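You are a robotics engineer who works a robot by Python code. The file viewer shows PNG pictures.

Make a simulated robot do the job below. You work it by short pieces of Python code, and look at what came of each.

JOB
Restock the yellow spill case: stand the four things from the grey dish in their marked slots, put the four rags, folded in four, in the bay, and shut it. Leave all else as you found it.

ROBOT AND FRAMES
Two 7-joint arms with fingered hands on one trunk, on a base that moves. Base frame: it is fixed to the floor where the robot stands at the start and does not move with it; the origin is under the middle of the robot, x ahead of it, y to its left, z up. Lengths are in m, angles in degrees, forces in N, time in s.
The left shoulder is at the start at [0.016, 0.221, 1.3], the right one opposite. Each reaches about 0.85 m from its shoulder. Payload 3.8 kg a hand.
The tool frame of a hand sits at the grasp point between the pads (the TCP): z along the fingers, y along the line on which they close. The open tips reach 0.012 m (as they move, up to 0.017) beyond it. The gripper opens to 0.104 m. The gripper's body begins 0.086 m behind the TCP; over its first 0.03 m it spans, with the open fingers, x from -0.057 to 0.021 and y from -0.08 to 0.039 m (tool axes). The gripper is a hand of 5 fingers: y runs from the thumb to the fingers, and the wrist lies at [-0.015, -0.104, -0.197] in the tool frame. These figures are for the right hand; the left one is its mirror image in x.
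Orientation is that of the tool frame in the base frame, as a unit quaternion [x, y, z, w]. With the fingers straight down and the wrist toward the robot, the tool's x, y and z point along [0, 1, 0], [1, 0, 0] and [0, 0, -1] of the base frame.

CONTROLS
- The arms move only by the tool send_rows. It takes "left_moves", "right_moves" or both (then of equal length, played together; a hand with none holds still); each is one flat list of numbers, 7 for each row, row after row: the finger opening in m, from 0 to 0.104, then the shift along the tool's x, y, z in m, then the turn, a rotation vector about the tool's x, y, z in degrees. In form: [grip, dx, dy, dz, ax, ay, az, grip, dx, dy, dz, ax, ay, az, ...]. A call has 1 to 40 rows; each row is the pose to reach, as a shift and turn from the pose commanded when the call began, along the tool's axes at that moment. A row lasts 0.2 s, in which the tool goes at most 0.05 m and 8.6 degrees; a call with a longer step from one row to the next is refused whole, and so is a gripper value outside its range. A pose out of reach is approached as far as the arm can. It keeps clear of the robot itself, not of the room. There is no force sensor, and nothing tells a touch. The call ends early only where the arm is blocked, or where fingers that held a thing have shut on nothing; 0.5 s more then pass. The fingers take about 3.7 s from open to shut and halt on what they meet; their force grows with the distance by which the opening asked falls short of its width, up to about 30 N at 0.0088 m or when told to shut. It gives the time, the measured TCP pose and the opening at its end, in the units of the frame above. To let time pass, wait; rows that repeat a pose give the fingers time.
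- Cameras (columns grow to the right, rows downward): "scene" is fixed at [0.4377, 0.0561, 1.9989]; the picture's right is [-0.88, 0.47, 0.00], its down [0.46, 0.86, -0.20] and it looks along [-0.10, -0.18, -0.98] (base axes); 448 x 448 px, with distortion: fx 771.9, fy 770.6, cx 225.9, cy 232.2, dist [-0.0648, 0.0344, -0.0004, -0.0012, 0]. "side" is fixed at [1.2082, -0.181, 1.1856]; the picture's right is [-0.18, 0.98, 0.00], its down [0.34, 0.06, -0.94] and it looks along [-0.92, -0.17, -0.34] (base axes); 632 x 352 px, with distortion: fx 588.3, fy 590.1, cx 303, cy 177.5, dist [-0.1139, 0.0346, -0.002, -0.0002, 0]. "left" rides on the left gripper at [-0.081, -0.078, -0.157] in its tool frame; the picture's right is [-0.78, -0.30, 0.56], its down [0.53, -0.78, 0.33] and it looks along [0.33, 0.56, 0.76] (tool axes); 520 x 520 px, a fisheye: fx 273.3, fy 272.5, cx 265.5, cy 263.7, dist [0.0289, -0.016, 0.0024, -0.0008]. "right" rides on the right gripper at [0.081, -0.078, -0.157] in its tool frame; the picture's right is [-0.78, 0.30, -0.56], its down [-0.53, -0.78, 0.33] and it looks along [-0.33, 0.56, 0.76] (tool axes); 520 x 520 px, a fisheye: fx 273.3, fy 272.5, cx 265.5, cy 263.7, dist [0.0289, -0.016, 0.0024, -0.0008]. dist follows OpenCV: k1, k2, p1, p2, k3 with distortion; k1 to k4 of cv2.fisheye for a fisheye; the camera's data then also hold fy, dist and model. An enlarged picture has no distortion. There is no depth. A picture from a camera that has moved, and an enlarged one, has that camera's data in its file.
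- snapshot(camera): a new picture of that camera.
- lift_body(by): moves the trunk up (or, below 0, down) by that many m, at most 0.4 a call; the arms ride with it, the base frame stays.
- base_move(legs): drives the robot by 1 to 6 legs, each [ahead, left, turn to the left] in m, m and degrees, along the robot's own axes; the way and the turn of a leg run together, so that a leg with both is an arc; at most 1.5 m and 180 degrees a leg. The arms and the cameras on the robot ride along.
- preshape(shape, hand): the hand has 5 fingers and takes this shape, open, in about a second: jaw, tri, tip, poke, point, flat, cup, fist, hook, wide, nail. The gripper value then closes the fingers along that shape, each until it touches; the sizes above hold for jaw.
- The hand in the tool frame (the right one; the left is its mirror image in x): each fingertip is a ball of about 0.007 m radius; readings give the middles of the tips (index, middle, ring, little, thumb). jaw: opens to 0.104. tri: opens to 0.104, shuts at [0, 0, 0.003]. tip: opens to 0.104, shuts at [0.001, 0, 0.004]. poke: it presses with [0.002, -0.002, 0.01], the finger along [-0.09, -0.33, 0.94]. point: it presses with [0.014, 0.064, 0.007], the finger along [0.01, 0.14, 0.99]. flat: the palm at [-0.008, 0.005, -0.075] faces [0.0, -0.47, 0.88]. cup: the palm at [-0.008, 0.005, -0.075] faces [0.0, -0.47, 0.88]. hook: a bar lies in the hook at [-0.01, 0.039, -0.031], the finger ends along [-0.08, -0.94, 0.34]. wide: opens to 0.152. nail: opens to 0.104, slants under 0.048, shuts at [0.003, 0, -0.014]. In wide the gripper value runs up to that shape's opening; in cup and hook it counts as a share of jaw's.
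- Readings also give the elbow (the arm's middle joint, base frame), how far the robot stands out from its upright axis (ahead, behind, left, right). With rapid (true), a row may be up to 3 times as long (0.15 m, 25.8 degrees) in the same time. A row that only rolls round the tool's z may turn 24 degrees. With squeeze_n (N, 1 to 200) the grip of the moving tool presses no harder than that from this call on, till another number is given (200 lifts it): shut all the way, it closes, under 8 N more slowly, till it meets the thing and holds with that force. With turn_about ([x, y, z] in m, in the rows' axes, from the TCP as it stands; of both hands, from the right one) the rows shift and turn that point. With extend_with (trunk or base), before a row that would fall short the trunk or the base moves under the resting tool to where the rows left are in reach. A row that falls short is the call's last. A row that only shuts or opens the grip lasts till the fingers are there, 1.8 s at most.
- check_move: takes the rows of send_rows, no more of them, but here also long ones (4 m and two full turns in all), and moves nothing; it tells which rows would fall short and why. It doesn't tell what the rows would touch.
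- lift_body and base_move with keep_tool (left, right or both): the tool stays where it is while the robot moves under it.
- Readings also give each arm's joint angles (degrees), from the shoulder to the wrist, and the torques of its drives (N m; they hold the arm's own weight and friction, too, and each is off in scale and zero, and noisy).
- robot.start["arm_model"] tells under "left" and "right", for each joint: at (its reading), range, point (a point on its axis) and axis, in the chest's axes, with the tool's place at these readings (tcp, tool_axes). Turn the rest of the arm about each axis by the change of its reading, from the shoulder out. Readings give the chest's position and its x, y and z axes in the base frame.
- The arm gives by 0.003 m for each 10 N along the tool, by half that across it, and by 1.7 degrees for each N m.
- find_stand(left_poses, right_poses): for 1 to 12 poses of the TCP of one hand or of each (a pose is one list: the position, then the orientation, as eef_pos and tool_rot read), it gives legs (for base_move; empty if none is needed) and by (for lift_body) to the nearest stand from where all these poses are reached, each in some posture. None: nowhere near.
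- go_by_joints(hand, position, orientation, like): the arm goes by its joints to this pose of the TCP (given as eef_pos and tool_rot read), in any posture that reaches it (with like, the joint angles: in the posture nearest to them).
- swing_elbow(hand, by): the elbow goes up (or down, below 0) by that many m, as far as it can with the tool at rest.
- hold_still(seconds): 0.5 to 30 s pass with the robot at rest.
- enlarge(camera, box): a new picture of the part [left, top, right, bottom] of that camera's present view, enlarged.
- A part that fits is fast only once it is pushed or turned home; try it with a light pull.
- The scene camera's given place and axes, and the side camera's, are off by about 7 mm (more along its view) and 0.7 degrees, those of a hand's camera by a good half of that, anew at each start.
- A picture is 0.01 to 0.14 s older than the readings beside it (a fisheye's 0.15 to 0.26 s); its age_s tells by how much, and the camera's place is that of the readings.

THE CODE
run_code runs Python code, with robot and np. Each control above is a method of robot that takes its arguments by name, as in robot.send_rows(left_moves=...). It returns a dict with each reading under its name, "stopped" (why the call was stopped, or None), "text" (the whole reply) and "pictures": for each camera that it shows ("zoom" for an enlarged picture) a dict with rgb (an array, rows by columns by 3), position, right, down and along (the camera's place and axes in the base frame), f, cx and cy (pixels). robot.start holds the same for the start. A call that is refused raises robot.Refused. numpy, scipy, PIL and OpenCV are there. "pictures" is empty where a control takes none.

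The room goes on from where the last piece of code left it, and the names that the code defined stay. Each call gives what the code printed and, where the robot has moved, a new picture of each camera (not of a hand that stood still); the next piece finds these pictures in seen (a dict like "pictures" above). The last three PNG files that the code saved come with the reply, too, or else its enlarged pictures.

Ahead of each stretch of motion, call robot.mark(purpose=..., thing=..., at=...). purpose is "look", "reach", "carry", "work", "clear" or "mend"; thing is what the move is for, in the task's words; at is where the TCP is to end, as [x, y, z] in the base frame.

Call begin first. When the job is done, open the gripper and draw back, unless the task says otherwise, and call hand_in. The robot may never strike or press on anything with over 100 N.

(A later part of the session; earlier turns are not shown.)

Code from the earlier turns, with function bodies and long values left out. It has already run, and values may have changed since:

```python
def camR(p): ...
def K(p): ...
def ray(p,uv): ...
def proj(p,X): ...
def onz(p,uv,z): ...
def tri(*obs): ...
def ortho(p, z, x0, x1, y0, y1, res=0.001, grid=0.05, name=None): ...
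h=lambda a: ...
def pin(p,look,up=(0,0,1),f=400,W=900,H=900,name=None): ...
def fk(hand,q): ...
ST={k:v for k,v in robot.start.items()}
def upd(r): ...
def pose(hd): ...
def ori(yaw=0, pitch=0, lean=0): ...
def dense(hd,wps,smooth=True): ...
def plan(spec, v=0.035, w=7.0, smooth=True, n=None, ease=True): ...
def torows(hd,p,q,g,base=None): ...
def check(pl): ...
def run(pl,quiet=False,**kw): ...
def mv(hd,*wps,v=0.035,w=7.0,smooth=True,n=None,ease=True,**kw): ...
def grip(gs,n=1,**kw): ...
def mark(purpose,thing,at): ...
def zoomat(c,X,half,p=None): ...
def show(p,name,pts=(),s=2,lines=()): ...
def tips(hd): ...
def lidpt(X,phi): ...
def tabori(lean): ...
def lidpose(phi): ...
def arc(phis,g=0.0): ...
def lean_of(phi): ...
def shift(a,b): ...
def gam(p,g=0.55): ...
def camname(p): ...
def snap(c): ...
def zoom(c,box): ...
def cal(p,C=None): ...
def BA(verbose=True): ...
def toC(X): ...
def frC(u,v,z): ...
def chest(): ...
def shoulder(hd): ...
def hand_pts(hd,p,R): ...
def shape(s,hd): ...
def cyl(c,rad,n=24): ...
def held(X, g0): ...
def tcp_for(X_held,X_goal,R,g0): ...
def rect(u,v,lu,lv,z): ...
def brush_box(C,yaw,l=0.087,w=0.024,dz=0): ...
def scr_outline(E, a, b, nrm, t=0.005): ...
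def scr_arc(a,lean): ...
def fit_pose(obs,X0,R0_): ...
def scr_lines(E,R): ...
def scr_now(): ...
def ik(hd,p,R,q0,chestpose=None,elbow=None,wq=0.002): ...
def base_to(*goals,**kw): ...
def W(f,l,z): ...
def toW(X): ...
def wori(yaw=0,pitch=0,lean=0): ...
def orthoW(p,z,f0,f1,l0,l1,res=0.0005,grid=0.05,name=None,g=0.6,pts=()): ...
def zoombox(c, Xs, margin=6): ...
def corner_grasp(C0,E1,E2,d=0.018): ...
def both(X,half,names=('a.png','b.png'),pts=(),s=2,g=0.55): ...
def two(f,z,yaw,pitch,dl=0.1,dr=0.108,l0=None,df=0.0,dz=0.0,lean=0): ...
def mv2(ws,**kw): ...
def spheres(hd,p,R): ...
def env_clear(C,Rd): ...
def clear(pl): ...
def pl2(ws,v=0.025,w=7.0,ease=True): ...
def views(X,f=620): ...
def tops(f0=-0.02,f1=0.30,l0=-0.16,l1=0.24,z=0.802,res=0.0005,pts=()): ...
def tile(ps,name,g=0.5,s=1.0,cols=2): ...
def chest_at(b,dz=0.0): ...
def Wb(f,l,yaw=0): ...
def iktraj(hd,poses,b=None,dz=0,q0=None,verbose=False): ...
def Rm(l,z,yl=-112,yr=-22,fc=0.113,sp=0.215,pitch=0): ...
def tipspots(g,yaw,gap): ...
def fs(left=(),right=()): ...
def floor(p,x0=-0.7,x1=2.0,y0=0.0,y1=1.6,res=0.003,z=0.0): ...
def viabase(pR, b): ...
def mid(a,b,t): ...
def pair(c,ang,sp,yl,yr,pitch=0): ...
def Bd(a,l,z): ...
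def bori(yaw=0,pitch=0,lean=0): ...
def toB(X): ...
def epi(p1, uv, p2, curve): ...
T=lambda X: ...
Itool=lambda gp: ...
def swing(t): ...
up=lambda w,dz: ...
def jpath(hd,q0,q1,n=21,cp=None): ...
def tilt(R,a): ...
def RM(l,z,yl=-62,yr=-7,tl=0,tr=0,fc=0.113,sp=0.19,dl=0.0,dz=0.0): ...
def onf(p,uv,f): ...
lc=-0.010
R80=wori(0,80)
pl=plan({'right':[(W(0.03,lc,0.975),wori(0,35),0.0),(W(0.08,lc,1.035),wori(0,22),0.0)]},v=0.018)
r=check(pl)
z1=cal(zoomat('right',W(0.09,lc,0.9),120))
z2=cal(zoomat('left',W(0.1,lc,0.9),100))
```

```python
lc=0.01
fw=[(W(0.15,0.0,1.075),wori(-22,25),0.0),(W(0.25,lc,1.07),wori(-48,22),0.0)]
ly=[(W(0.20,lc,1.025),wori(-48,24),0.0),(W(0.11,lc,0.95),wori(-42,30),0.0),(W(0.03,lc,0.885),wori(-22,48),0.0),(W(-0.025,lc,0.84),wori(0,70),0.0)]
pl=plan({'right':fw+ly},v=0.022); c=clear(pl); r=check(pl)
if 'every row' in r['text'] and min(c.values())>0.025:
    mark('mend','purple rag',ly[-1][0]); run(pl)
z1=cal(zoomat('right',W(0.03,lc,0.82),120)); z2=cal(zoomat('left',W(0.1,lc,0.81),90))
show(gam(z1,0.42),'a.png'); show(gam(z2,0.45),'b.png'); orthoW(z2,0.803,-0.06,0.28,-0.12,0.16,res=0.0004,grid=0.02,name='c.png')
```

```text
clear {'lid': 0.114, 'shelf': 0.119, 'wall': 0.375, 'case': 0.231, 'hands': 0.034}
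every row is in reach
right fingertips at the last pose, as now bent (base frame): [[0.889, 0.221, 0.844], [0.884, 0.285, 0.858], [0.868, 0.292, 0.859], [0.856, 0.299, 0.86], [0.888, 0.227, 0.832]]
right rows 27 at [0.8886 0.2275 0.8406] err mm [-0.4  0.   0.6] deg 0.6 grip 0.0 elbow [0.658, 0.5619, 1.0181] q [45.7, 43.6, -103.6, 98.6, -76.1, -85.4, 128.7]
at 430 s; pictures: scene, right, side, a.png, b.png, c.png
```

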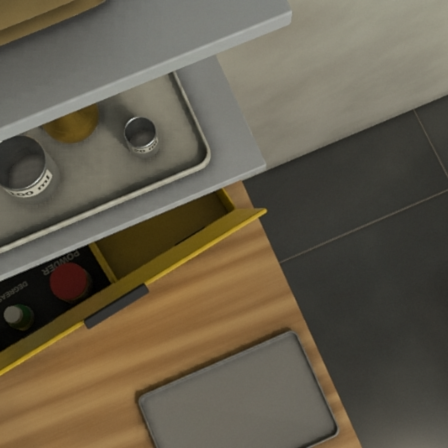

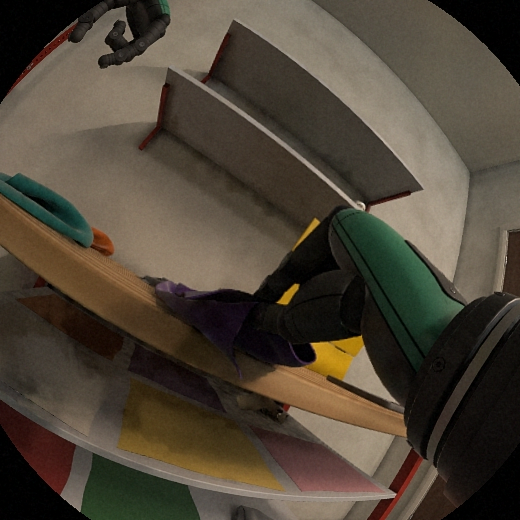

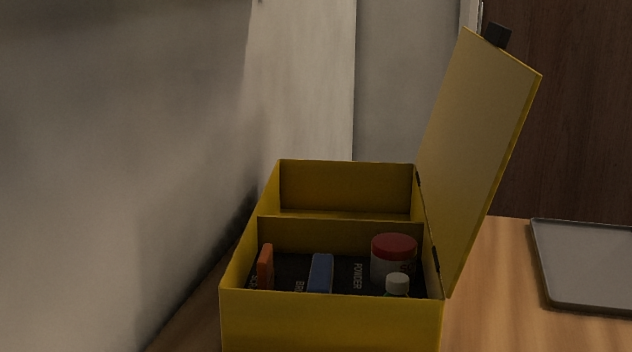

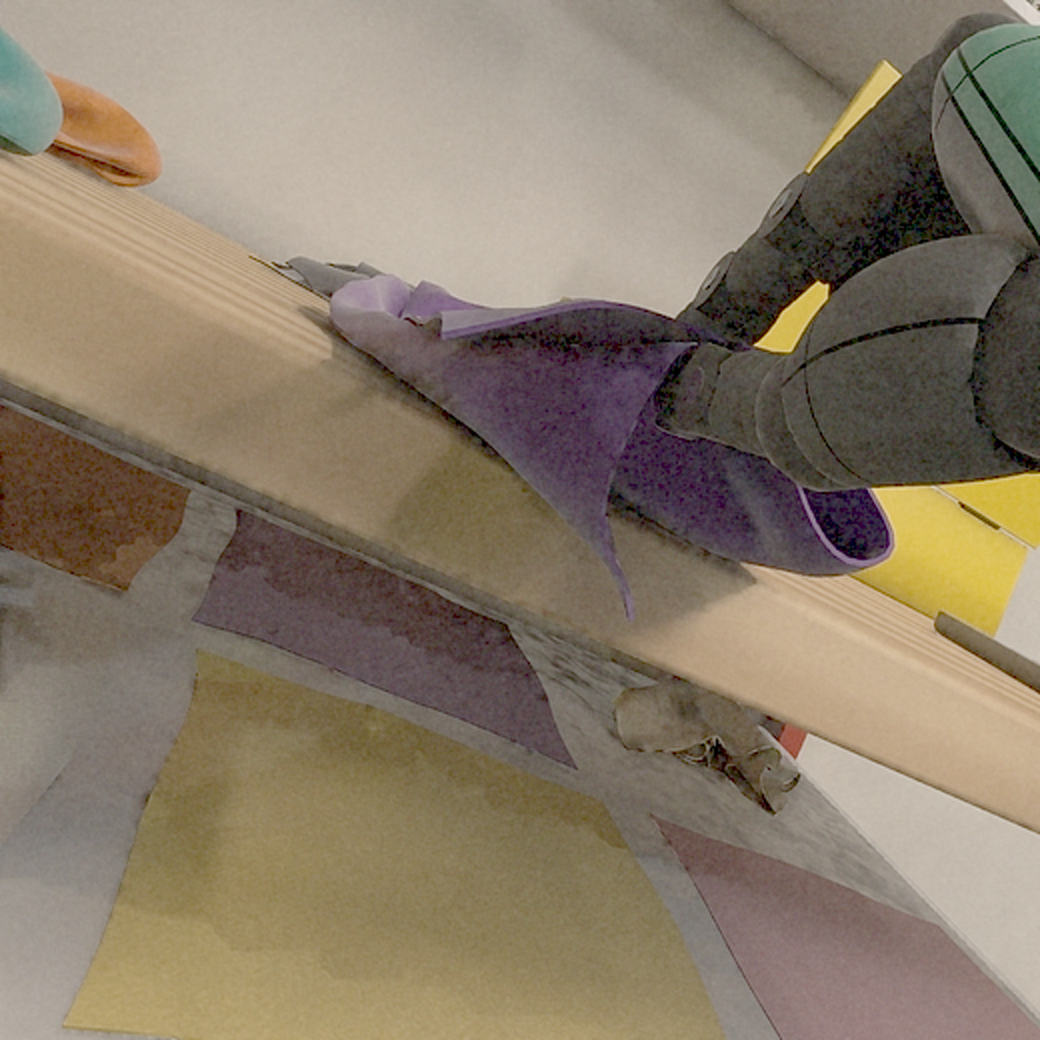

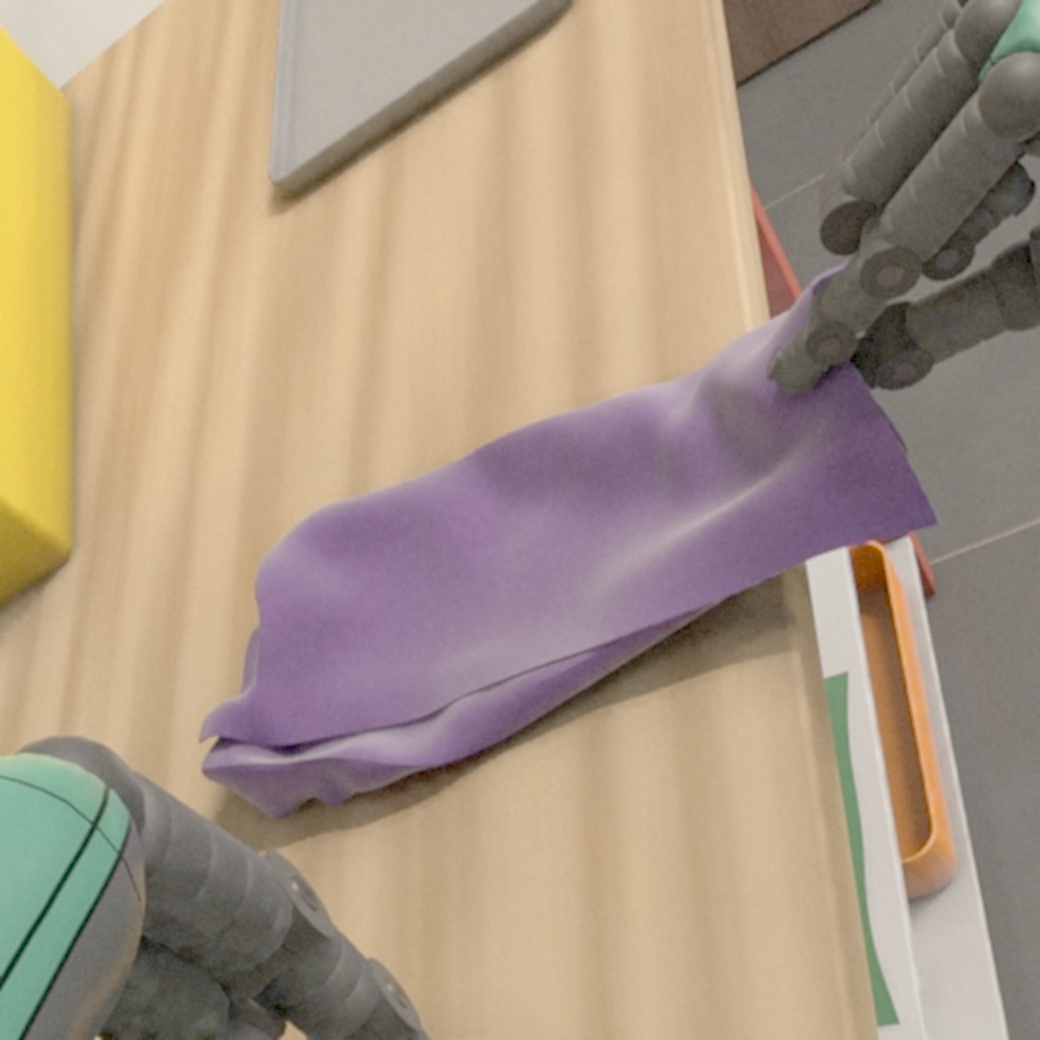

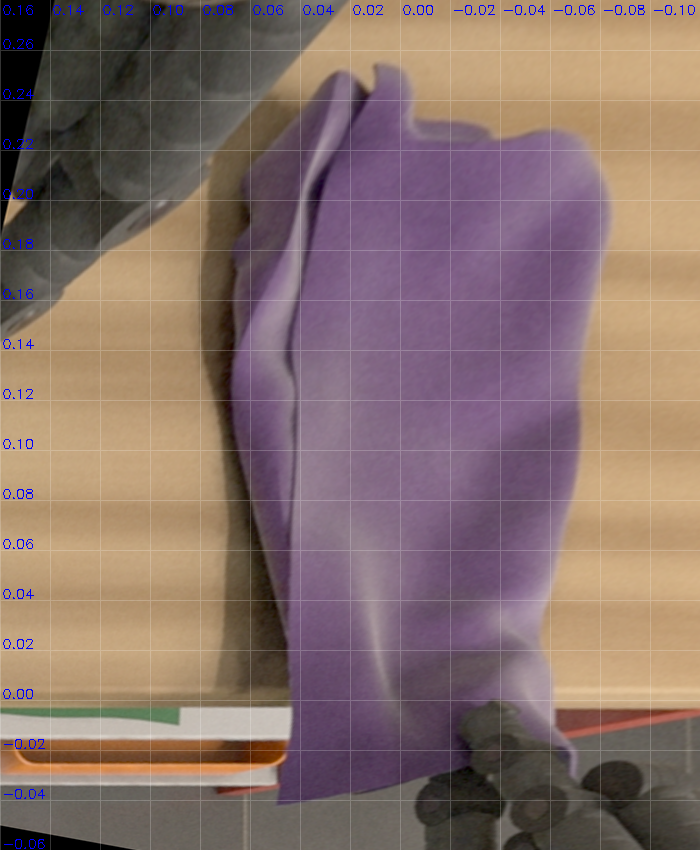

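```python
lc=0.005
pl=plan({'right':[(W(-0.06,lc,0.88),wori(0,52),0.0),(W(-0.08,lc,0.93),wori(0,35),0.0)]},v=0.016); r=check(pl)
if 'every row' in r['text']:
    mark('work','purple rag',W(-0.08,lc,0.93)); run(pl)
z1=cal(zoomat('right',W(0.02,lc,0.85),140)); z2=cal(zoomat('left',W(0.04,lc,0.83),80))
show(gam(z1,0.42),'a.png'); show(gam(z2,0.45),'b.png'); orthoW(z2,0.805,-0.08,0.2,-0.14,0.14,res=0.0004,grid=0.02,name='c.png')
```

```text
every row is in reach
right fingertips at the last pose, as now bent (base frame): [[0.889, 0.275, 0.929], [0.883, 0.32, 0.976], [0.867, 0.326, 0.981], [0.855, 0.331, 0.985], [0.888, 0.288, 0.922]]
right rows 8 at [0.8881 0.2829 0.9301] err mm [0.1 0.2 0.1] deg 0.5 grip 0.0 elbow [0.5912, 0.6009, 1.106] q [57.4, 65.2, -94.2, 142.4, -24.6, -74.6, 95.4]
at 432 s; pictures: scene, right, side, a.png, b.png, c.png
```

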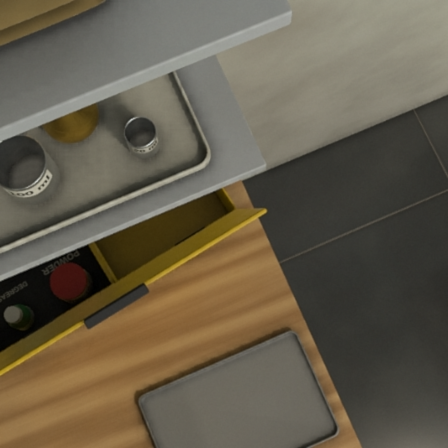

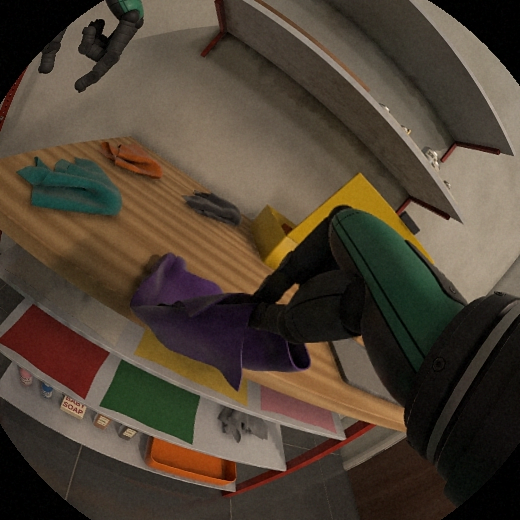

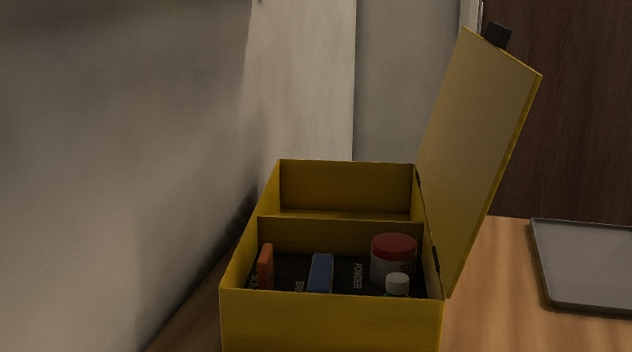

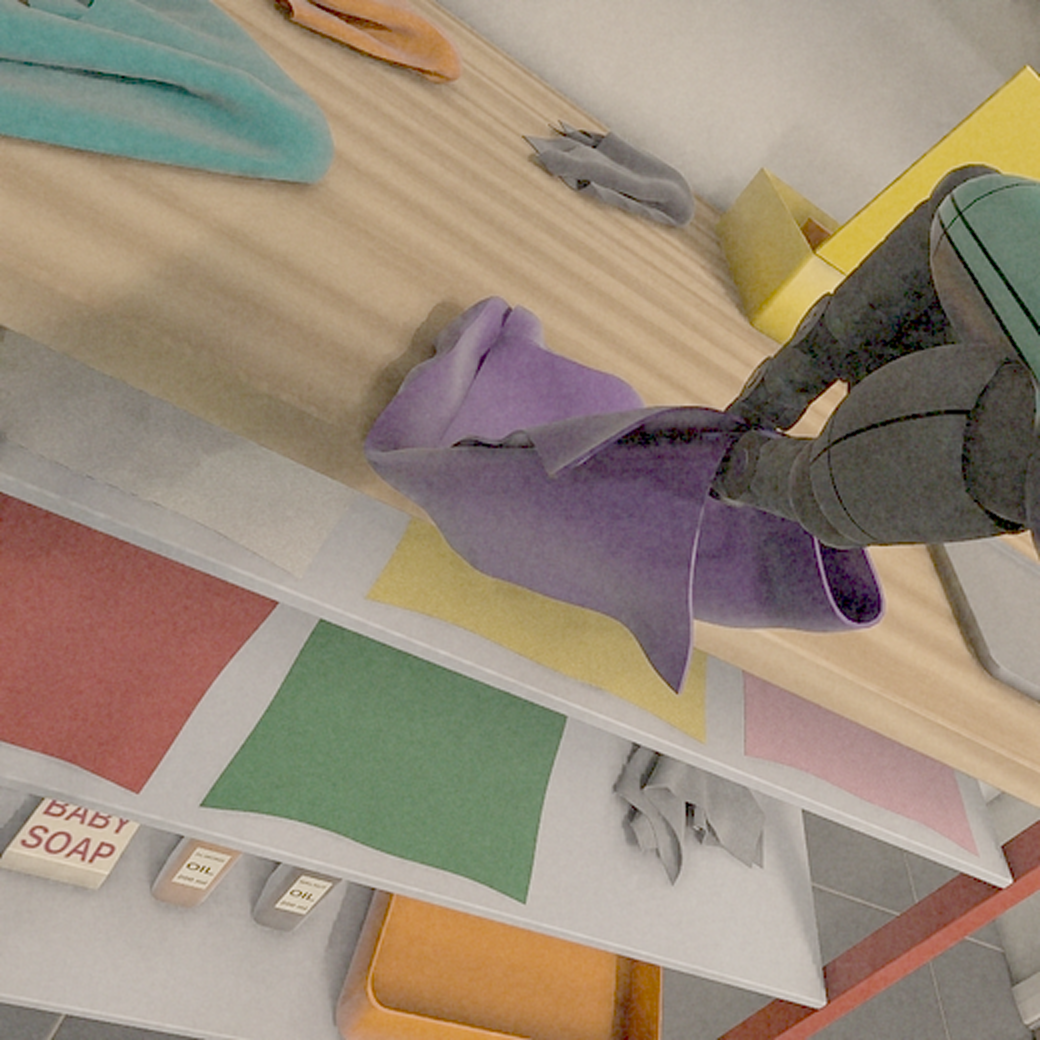

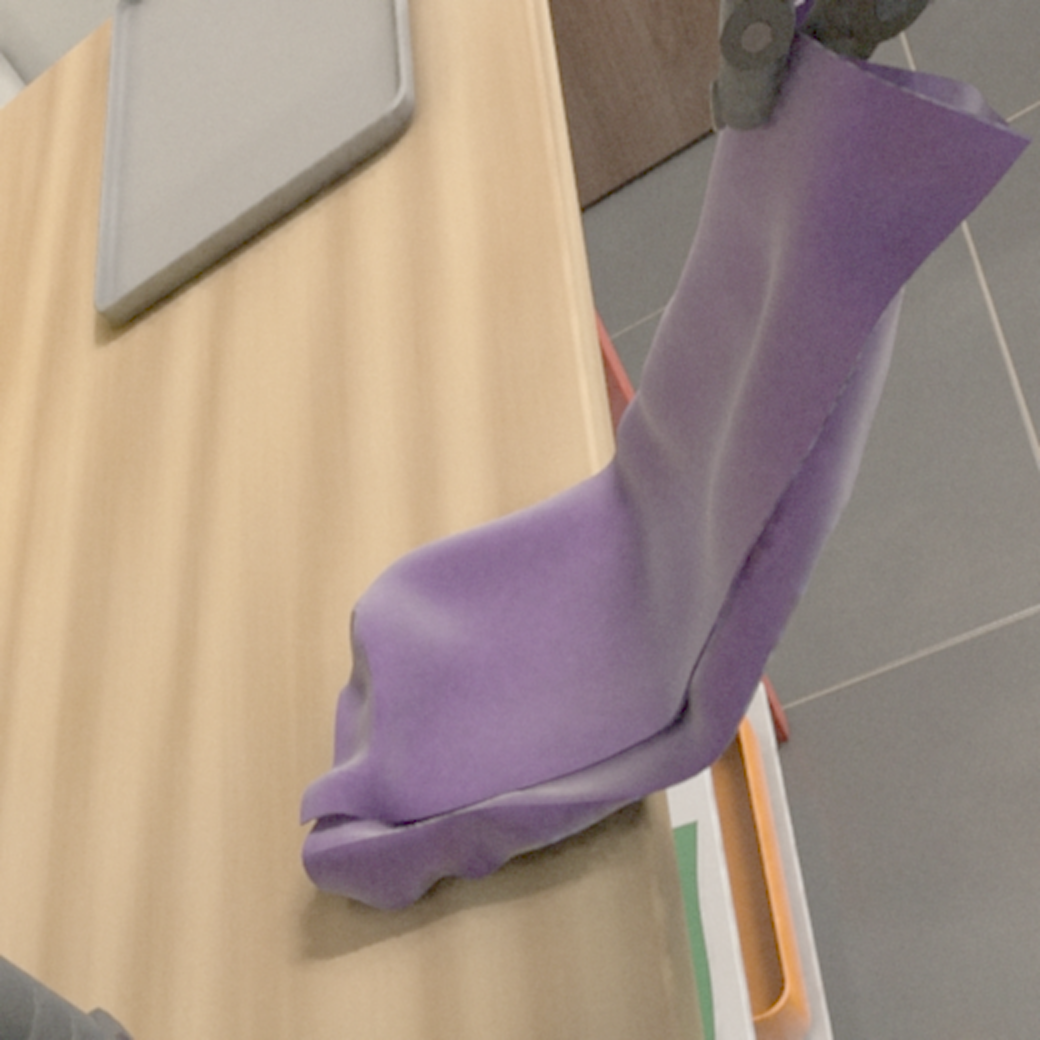

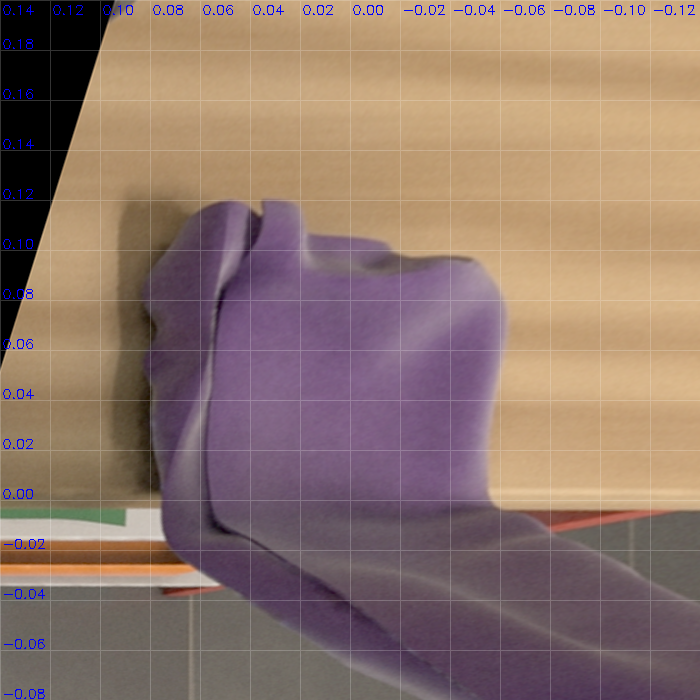

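```python
import inspect
print(toW(pose('right')[0]),toW(pose('left')[0]))
print({k:(v if not isinstance(v,(dict,)) else '...') for k,v in ST.items() if k not in('pictures','text')})
```

```text
[-0.0802  0.0051  0.9301] [0.02   0.2797 0.9698]
{'stopped': None, 'clock': 431.9, 'left_eef_pos': [1.1547, 0.1628, 0.9698], 'left_tool_rot': [0.799, -0.602, -0.002, 0.0], 'left_grip_width': 0.0337, 'left_shape': 'tip', 'left_fingertips': [[-0.0002, 0.0231, 0.0037], [0.0074, -0.0045, -0.0466], [0.0247, -0.0069, -0.0549], [0.0367, -0.0084, -0.0616], [0.0006, -0.0235, 0.0035]], 'left_joint angles': [43.8, 40.1, -27.5, 103.2, 74.1, -84.3, -27.9], 'left_joint torques': [13.82, 4.18, 6.81, 3.67, 0.3, 0.6, 0.17], 'left_elbow': [1.4451, 0.4149, 1.0341], 'right_eef_pos': [0.8881, 0.2829, 0.9301], 'right_tool_rot': [0.952, -0.037, -0.014, 0.302], 'right_grip_width': 0.0, 'right_shape': 'tip', 'right_fingertips': [[0.0007, 0.0065, 0.0047], [-0.0081, -0.0032, -0.0577], [-0.0246, -0.0039, -0.0653], [-0.037, -0.0045, -0.0709], [-0.001, -0.0083, 0.0038]], 'right_joint angles': [57.4, 65.2, -94.2, 142.4, -24.6, -74.6, 95.4], 'right_joint torques': [6.99, 2.32, 5.9, 5.35, -1.44, -0.05, -0.02], 'right_elbow': [0.5912, 0.6009, 1.106], 'trunk travel left (down, up)': [-0.273, 0.183], 'robot x, y, heading': [1.0841, 0.6759, -99.0], 'stands out': [0.56, 0.37, 0.48, 0.53], 'chest position': [1.084, 0.6808, 1.2024], 'chest axes': [[-0.1579, -0.9834, -0.089], [0.9873, -0.1586, 0.0], [-0.0141, -0.0879, 0.996]], 'arm_model': '...', "left joints allow a turn about the tool's z of": [340.0, -30.0], "right joints allow a turn about the tool's z of": [100.0, -60.0], 'left hand out of reach, approached as far as the arm can': 'row 1', 'cut short': 'leg 3', 'stopped in row 4 (right hand)': 'the held thing left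 the tool; the commanded pose is now the measured one', 'stopped in row 13 (left hand)': 'the held thing left the tool; the commanded pose is now the measured one'}
at 432 s; pictures: none, as the robot has not moved
```

```python
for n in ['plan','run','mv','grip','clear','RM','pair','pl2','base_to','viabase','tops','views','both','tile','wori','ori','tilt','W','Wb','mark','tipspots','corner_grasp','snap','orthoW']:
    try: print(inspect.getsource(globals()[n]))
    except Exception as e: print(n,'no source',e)
ps=[snap(c) for c in ['scene','side','left','right']]
tile(ps,'all.png',g=0.7,s=1.3)
```

```text
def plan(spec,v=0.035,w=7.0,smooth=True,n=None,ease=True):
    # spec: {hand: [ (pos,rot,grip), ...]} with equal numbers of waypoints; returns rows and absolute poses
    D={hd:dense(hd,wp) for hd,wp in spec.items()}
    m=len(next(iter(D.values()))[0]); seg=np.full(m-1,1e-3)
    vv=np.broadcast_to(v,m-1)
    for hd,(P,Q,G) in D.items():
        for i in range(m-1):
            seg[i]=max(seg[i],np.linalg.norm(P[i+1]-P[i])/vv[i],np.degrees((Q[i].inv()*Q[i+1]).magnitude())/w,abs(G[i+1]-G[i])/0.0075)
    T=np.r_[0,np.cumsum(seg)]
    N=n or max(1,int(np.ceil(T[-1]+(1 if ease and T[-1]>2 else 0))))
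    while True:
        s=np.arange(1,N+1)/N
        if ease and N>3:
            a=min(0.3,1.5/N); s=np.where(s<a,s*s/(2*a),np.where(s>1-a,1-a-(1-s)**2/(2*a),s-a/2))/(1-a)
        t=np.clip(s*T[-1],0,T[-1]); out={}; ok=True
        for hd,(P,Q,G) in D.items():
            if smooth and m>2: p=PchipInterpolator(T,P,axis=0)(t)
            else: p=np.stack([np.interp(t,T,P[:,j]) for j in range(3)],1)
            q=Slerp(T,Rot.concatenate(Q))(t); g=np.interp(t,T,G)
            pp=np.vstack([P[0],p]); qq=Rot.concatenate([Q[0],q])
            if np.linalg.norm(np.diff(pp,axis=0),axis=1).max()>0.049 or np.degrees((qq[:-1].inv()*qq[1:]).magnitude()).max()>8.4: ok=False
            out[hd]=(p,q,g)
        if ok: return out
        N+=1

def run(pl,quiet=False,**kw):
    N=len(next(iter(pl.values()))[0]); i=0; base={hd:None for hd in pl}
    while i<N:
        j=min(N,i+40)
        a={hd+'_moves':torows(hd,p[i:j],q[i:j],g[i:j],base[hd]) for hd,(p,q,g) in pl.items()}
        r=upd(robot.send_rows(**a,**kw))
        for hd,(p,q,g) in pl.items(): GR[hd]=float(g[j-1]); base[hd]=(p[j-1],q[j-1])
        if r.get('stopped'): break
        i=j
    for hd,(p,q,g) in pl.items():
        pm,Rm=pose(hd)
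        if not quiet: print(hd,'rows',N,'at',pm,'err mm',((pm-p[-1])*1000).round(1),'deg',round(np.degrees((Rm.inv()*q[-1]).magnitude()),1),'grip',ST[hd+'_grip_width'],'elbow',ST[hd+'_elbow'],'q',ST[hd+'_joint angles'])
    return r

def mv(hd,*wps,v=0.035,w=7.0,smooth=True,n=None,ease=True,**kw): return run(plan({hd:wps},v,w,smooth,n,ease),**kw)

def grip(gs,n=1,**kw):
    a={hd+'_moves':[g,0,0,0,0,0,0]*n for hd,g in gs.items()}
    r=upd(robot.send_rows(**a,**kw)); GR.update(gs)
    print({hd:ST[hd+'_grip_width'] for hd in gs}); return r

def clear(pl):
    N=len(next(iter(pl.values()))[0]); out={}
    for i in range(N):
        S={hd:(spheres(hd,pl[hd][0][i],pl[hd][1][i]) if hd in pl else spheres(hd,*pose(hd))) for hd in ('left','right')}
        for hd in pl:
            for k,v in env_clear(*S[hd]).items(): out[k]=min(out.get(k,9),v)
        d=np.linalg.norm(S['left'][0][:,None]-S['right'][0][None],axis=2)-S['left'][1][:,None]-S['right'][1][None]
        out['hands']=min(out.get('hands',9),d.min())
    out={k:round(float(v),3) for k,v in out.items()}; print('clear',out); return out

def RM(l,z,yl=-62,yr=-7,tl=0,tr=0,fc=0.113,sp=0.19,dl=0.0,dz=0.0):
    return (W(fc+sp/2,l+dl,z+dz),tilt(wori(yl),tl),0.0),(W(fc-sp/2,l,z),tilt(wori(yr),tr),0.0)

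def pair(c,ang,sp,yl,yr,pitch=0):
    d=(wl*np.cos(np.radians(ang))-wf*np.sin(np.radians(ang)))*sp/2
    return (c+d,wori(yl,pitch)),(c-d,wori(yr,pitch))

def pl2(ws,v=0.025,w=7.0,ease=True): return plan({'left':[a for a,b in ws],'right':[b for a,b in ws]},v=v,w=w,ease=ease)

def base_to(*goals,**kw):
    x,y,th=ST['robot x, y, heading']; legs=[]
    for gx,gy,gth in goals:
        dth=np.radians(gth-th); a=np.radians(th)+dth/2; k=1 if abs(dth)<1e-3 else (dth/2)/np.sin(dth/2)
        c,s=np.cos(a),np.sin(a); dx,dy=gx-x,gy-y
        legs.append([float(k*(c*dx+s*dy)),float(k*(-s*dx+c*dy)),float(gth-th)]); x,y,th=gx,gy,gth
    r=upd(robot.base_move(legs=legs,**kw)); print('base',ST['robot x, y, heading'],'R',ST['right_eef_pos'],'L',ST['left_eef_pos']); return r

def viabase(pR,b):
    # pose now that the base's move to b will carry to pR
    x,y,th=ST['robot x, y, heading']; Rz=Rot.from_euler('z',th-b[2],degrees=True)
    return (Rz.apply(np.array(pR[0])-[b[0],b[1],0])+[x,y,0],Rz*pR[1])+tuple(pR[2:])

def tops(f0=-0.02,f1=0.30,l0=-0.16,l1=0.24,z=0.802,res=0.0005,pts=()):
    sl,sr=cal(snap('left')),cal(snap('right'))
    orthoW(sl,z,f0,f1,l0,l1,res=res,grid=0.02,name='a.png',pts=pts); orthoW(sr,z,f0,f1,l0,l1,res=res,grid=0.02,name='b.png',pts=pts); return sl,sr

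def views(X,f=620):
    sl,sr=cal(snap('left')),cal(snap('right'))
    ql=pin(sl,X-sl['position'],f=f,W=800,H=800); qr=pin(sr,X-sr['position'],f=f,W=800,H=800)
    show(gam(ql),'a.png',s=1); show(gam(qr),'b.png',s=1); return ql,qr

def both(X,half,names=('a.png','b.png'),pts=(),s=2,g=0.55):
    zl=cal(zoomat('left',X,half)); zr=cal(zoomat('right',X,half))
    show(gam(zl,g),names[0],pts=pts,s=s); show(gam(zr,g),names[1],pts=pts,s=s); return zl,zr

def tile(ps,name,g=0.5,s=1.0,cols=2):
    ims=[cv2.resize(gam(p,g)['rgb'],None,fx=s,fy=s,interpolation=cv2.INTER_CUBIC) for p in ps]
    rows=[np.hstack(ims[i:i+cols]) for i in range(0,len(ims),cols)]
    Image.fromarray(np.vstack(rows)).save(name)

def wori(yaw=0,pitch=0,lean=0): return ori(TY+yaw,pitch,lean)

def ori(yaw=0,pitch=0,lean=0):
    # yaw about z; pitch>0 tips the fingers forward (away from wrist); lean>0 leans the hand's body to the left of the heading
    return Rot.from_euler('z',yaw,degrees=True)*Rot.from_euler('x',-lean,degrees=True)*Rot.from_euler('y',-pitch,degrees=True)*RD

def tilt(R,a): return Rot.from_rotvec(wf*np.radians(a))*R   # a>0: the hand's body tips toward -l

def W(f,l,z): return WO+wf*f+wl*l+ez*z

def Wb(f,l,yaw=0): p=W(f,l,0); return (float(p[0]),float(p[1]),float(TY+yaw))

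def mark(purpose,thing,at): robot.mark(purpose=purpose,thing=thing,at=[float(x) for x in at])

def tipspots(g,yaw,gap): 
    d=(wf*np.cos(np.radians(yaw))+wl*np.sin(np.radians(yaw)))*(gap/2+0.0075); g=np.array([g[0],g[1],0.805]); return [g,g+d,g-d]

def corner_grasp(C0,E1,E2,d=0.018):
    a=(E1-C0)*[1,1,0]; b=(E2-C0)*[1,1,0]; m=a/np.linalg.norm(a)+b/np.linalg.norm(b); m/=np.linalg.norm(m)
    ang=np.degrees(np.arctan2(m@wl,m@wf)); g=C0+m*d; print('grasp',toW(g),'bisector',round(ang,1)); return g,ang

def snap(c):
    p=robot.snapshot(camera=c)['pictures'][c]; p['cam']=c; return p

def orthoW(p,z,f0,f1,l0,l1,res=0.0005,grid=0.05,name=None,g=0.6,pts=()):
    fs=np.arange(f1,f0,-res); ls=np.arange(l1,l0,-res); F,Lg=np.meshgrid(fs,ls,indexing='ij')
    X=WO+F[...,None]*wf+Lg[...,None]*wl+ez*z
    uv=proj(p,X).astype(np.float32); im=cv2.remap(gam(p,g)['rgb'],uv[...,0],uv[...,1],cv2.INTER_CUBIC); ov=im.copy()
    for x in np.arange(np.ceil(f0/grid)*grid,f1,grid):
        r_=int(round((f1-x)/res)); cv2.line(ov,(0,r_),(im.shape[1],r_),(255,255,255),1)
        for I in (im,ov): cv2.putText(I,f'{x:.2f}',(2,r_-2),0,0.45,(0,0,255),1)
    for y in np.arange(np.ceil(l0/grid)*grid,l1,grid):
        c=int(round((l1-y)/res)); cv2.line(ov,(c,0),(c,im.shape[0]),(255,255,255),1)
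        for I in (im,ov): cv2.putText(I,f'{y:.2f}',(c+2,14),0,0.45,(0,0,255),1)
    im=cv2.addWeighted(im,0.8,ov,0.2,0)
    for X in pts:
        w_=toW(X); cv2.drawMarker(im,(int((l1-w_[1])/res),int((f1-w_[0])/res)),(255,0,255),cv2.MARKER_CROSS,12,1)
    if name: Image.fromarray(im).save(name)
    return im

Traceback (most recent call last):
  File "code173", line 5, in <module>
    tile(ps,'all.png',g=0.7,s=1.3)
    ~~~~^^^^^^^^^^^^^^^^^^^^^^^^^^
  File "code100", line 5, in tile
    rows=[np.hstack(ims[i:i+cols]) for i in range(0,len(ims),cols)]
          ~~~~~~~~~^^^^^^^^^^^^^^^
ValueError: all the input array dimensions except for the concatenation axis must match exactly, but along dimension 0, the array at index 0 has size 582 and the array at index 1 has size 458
at 432 s; pictures: none, as the robot has not moved
```

```python
tile(ps[2:],'a.png',g=0.6,s=1.5); show(gam(ps[0],0.8),'b.png',s=2); show(gam(ps[1],0.8),'c.png',s=2)
```

```text
at 432 s; pictures: a.png, b.png, c.png
```

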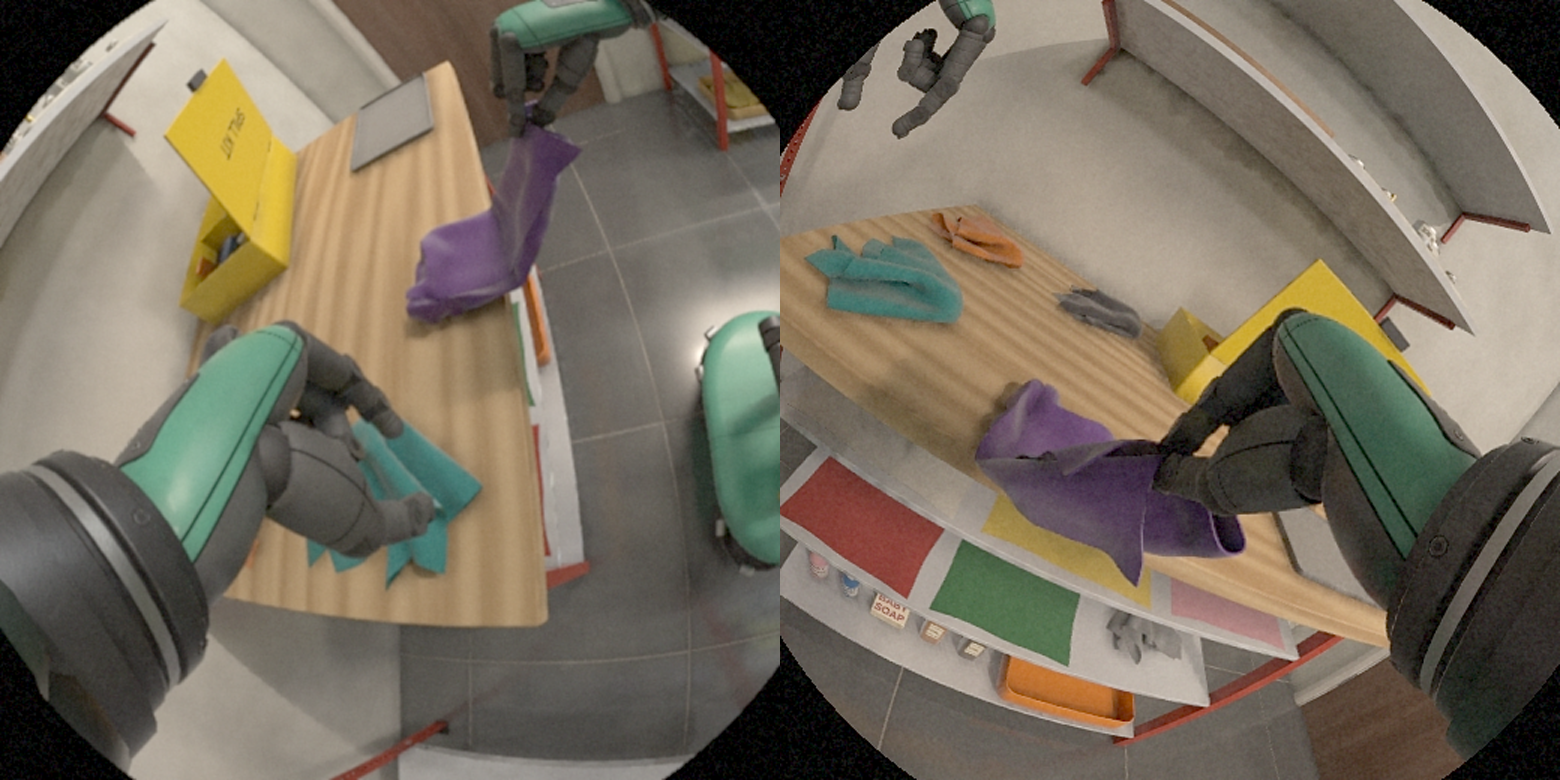

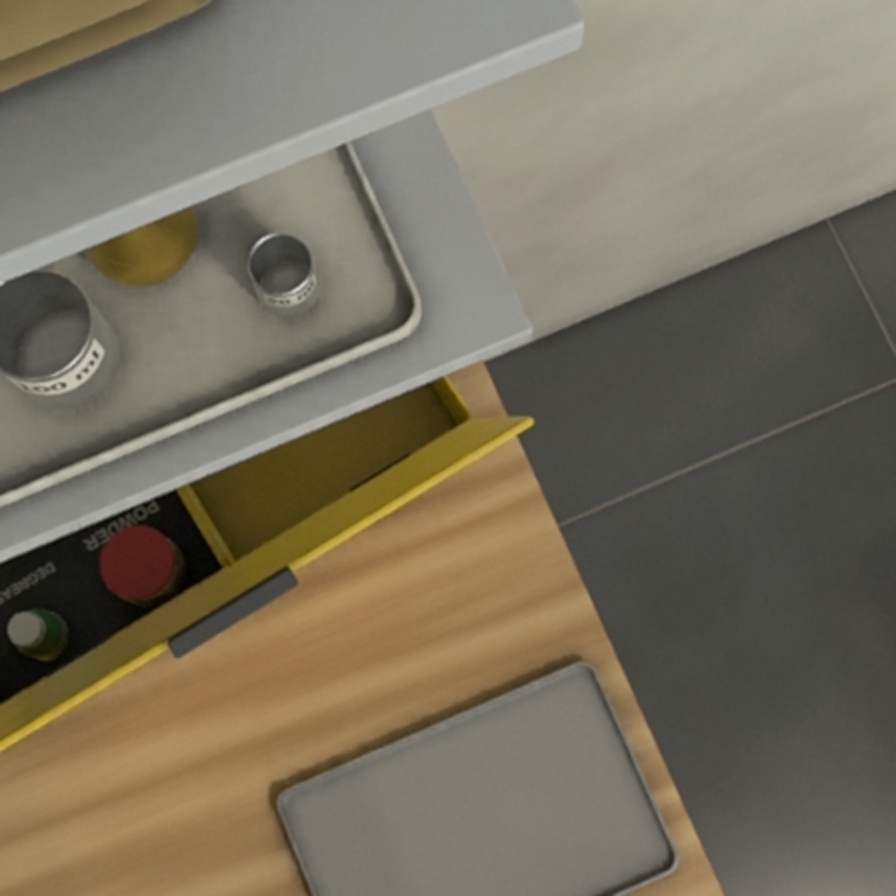

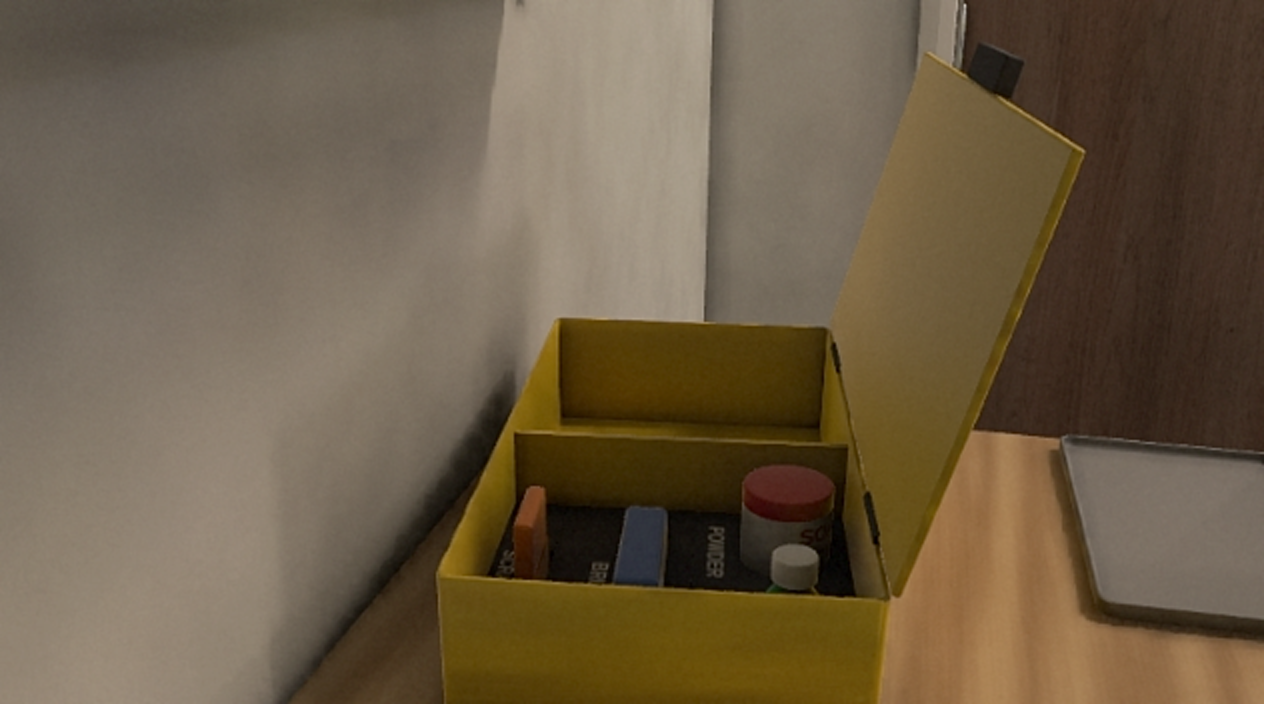

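```python
zl,zr=both(W(0.0,0.02,0.85),60,s=2)
print(zl['rgb'].shape)
```

```text
(520, 520, 3)
at 432 s; pictures: a.png, b.png
```

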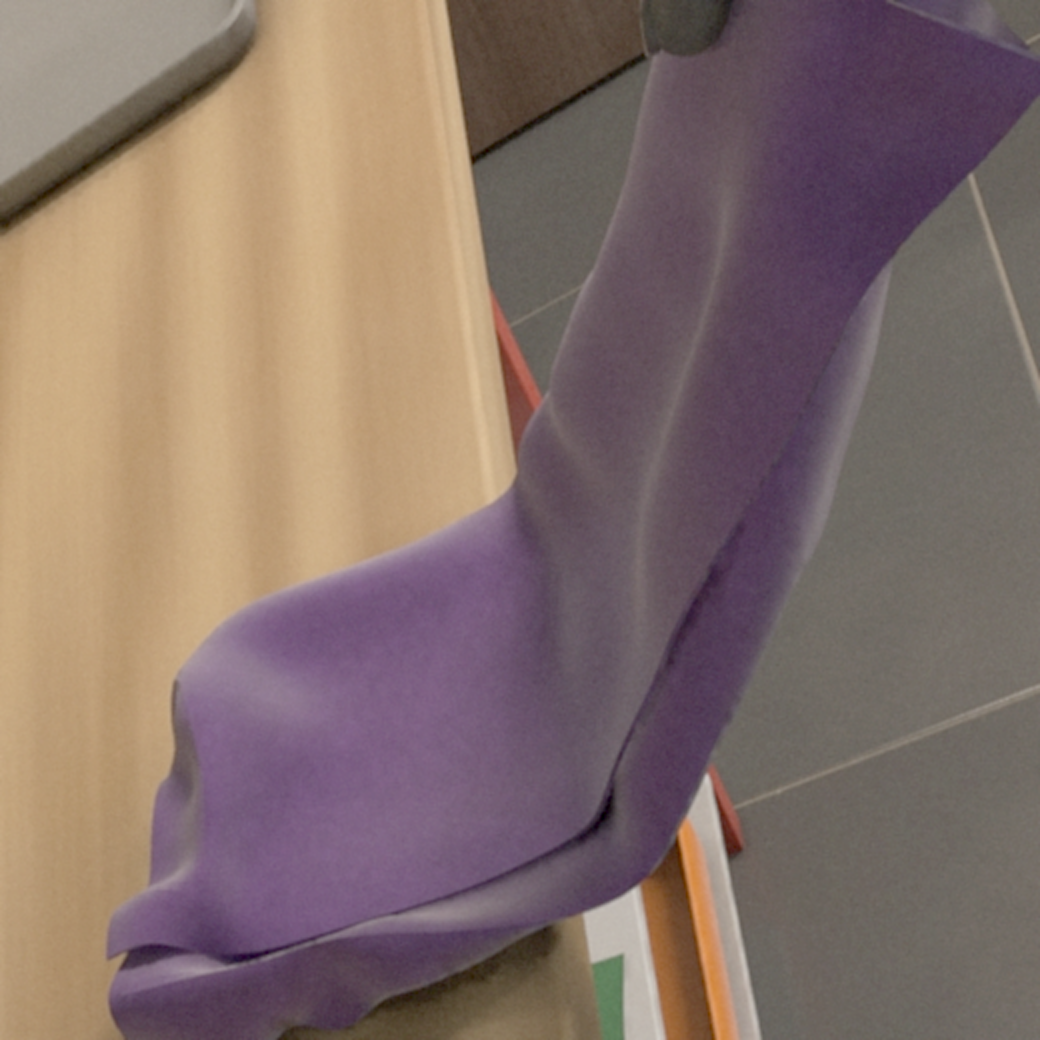

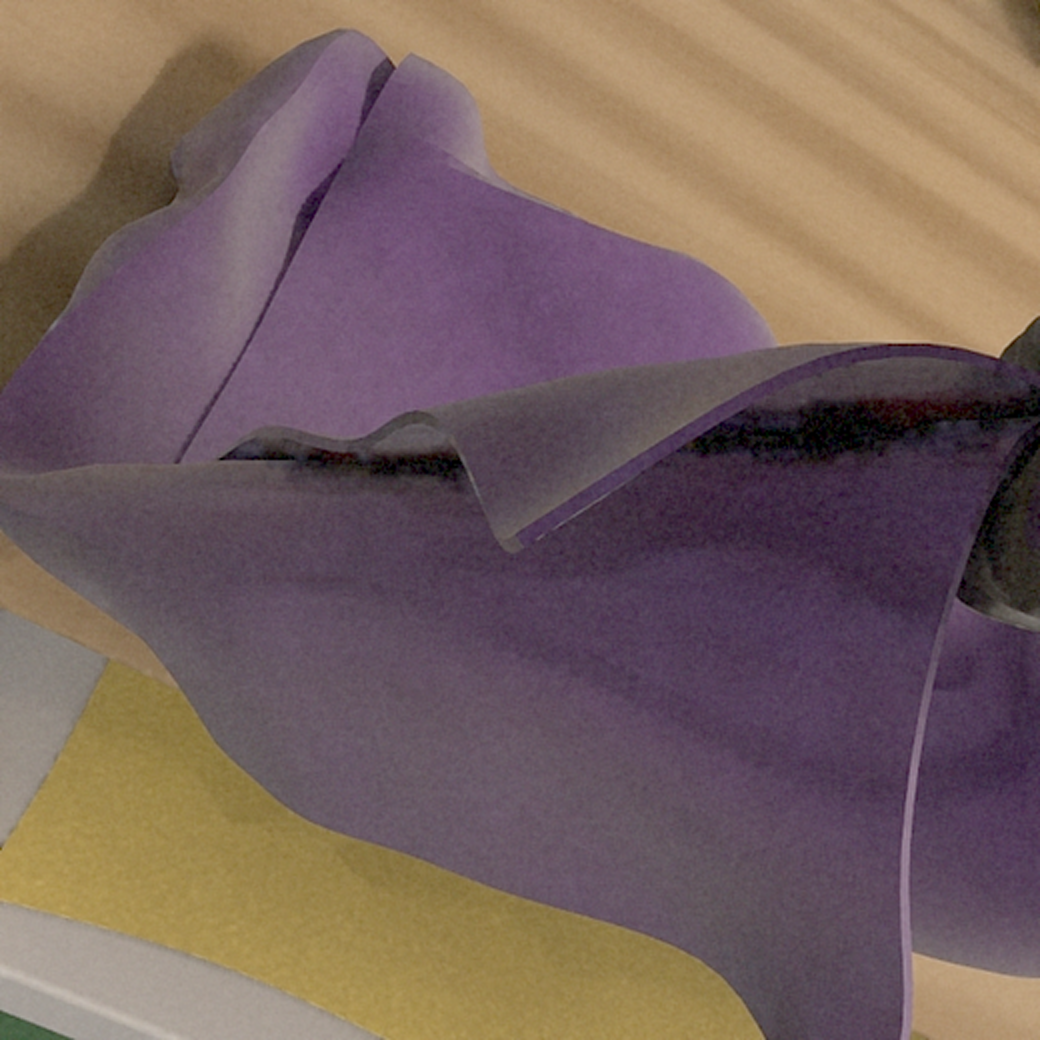

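```python
pl=plan({'right':[(W(-0.04,0.010,0.928),wori(0,28),0.0),(W(0.02,0.013,0.905),wori(0,12),0.0),(W(0.068,0.014,0.865),wori(0,-3),0.0)]},v=0.02)
r=check(pl); clear(pl)
if 'every row' in r['text']:
    mark('work','purple rag',pl['right'][0][-1]); run(pl,squeeze_n=8); upd(robot.hold_still(seconds=0.5))
    zl,zr=both(W(0.04,0.02,0.83),60,s=2)
```

```text
every row is in reach
right fingertips at the last pose, as now bent (base frame): [[0.888, 0.129, 0.859], [0.879, 0.135, 0.924], [0.862, 0.137, 0.93], [0.85, 0.139, 0.936], [0.887, 0.143, 0.861]]
clear {'lid': 0.224, 'shelf': 0.362, 'wall': 0.532, 'case': 0.249, 'hands': 0.108}
right rows 10 at [0.8862 0.1343 0.8647] err mm [ 0.  -0.1 -0.3] deg 0.5 grip 0.0 elbow [0.662, 0.475, 1.1171] q [75.5, 39.6, -86.1, 94.5, 44.9, -62.1, 59.8]
at 436 s; pictures: scene, right, side, a.png, b.png
```

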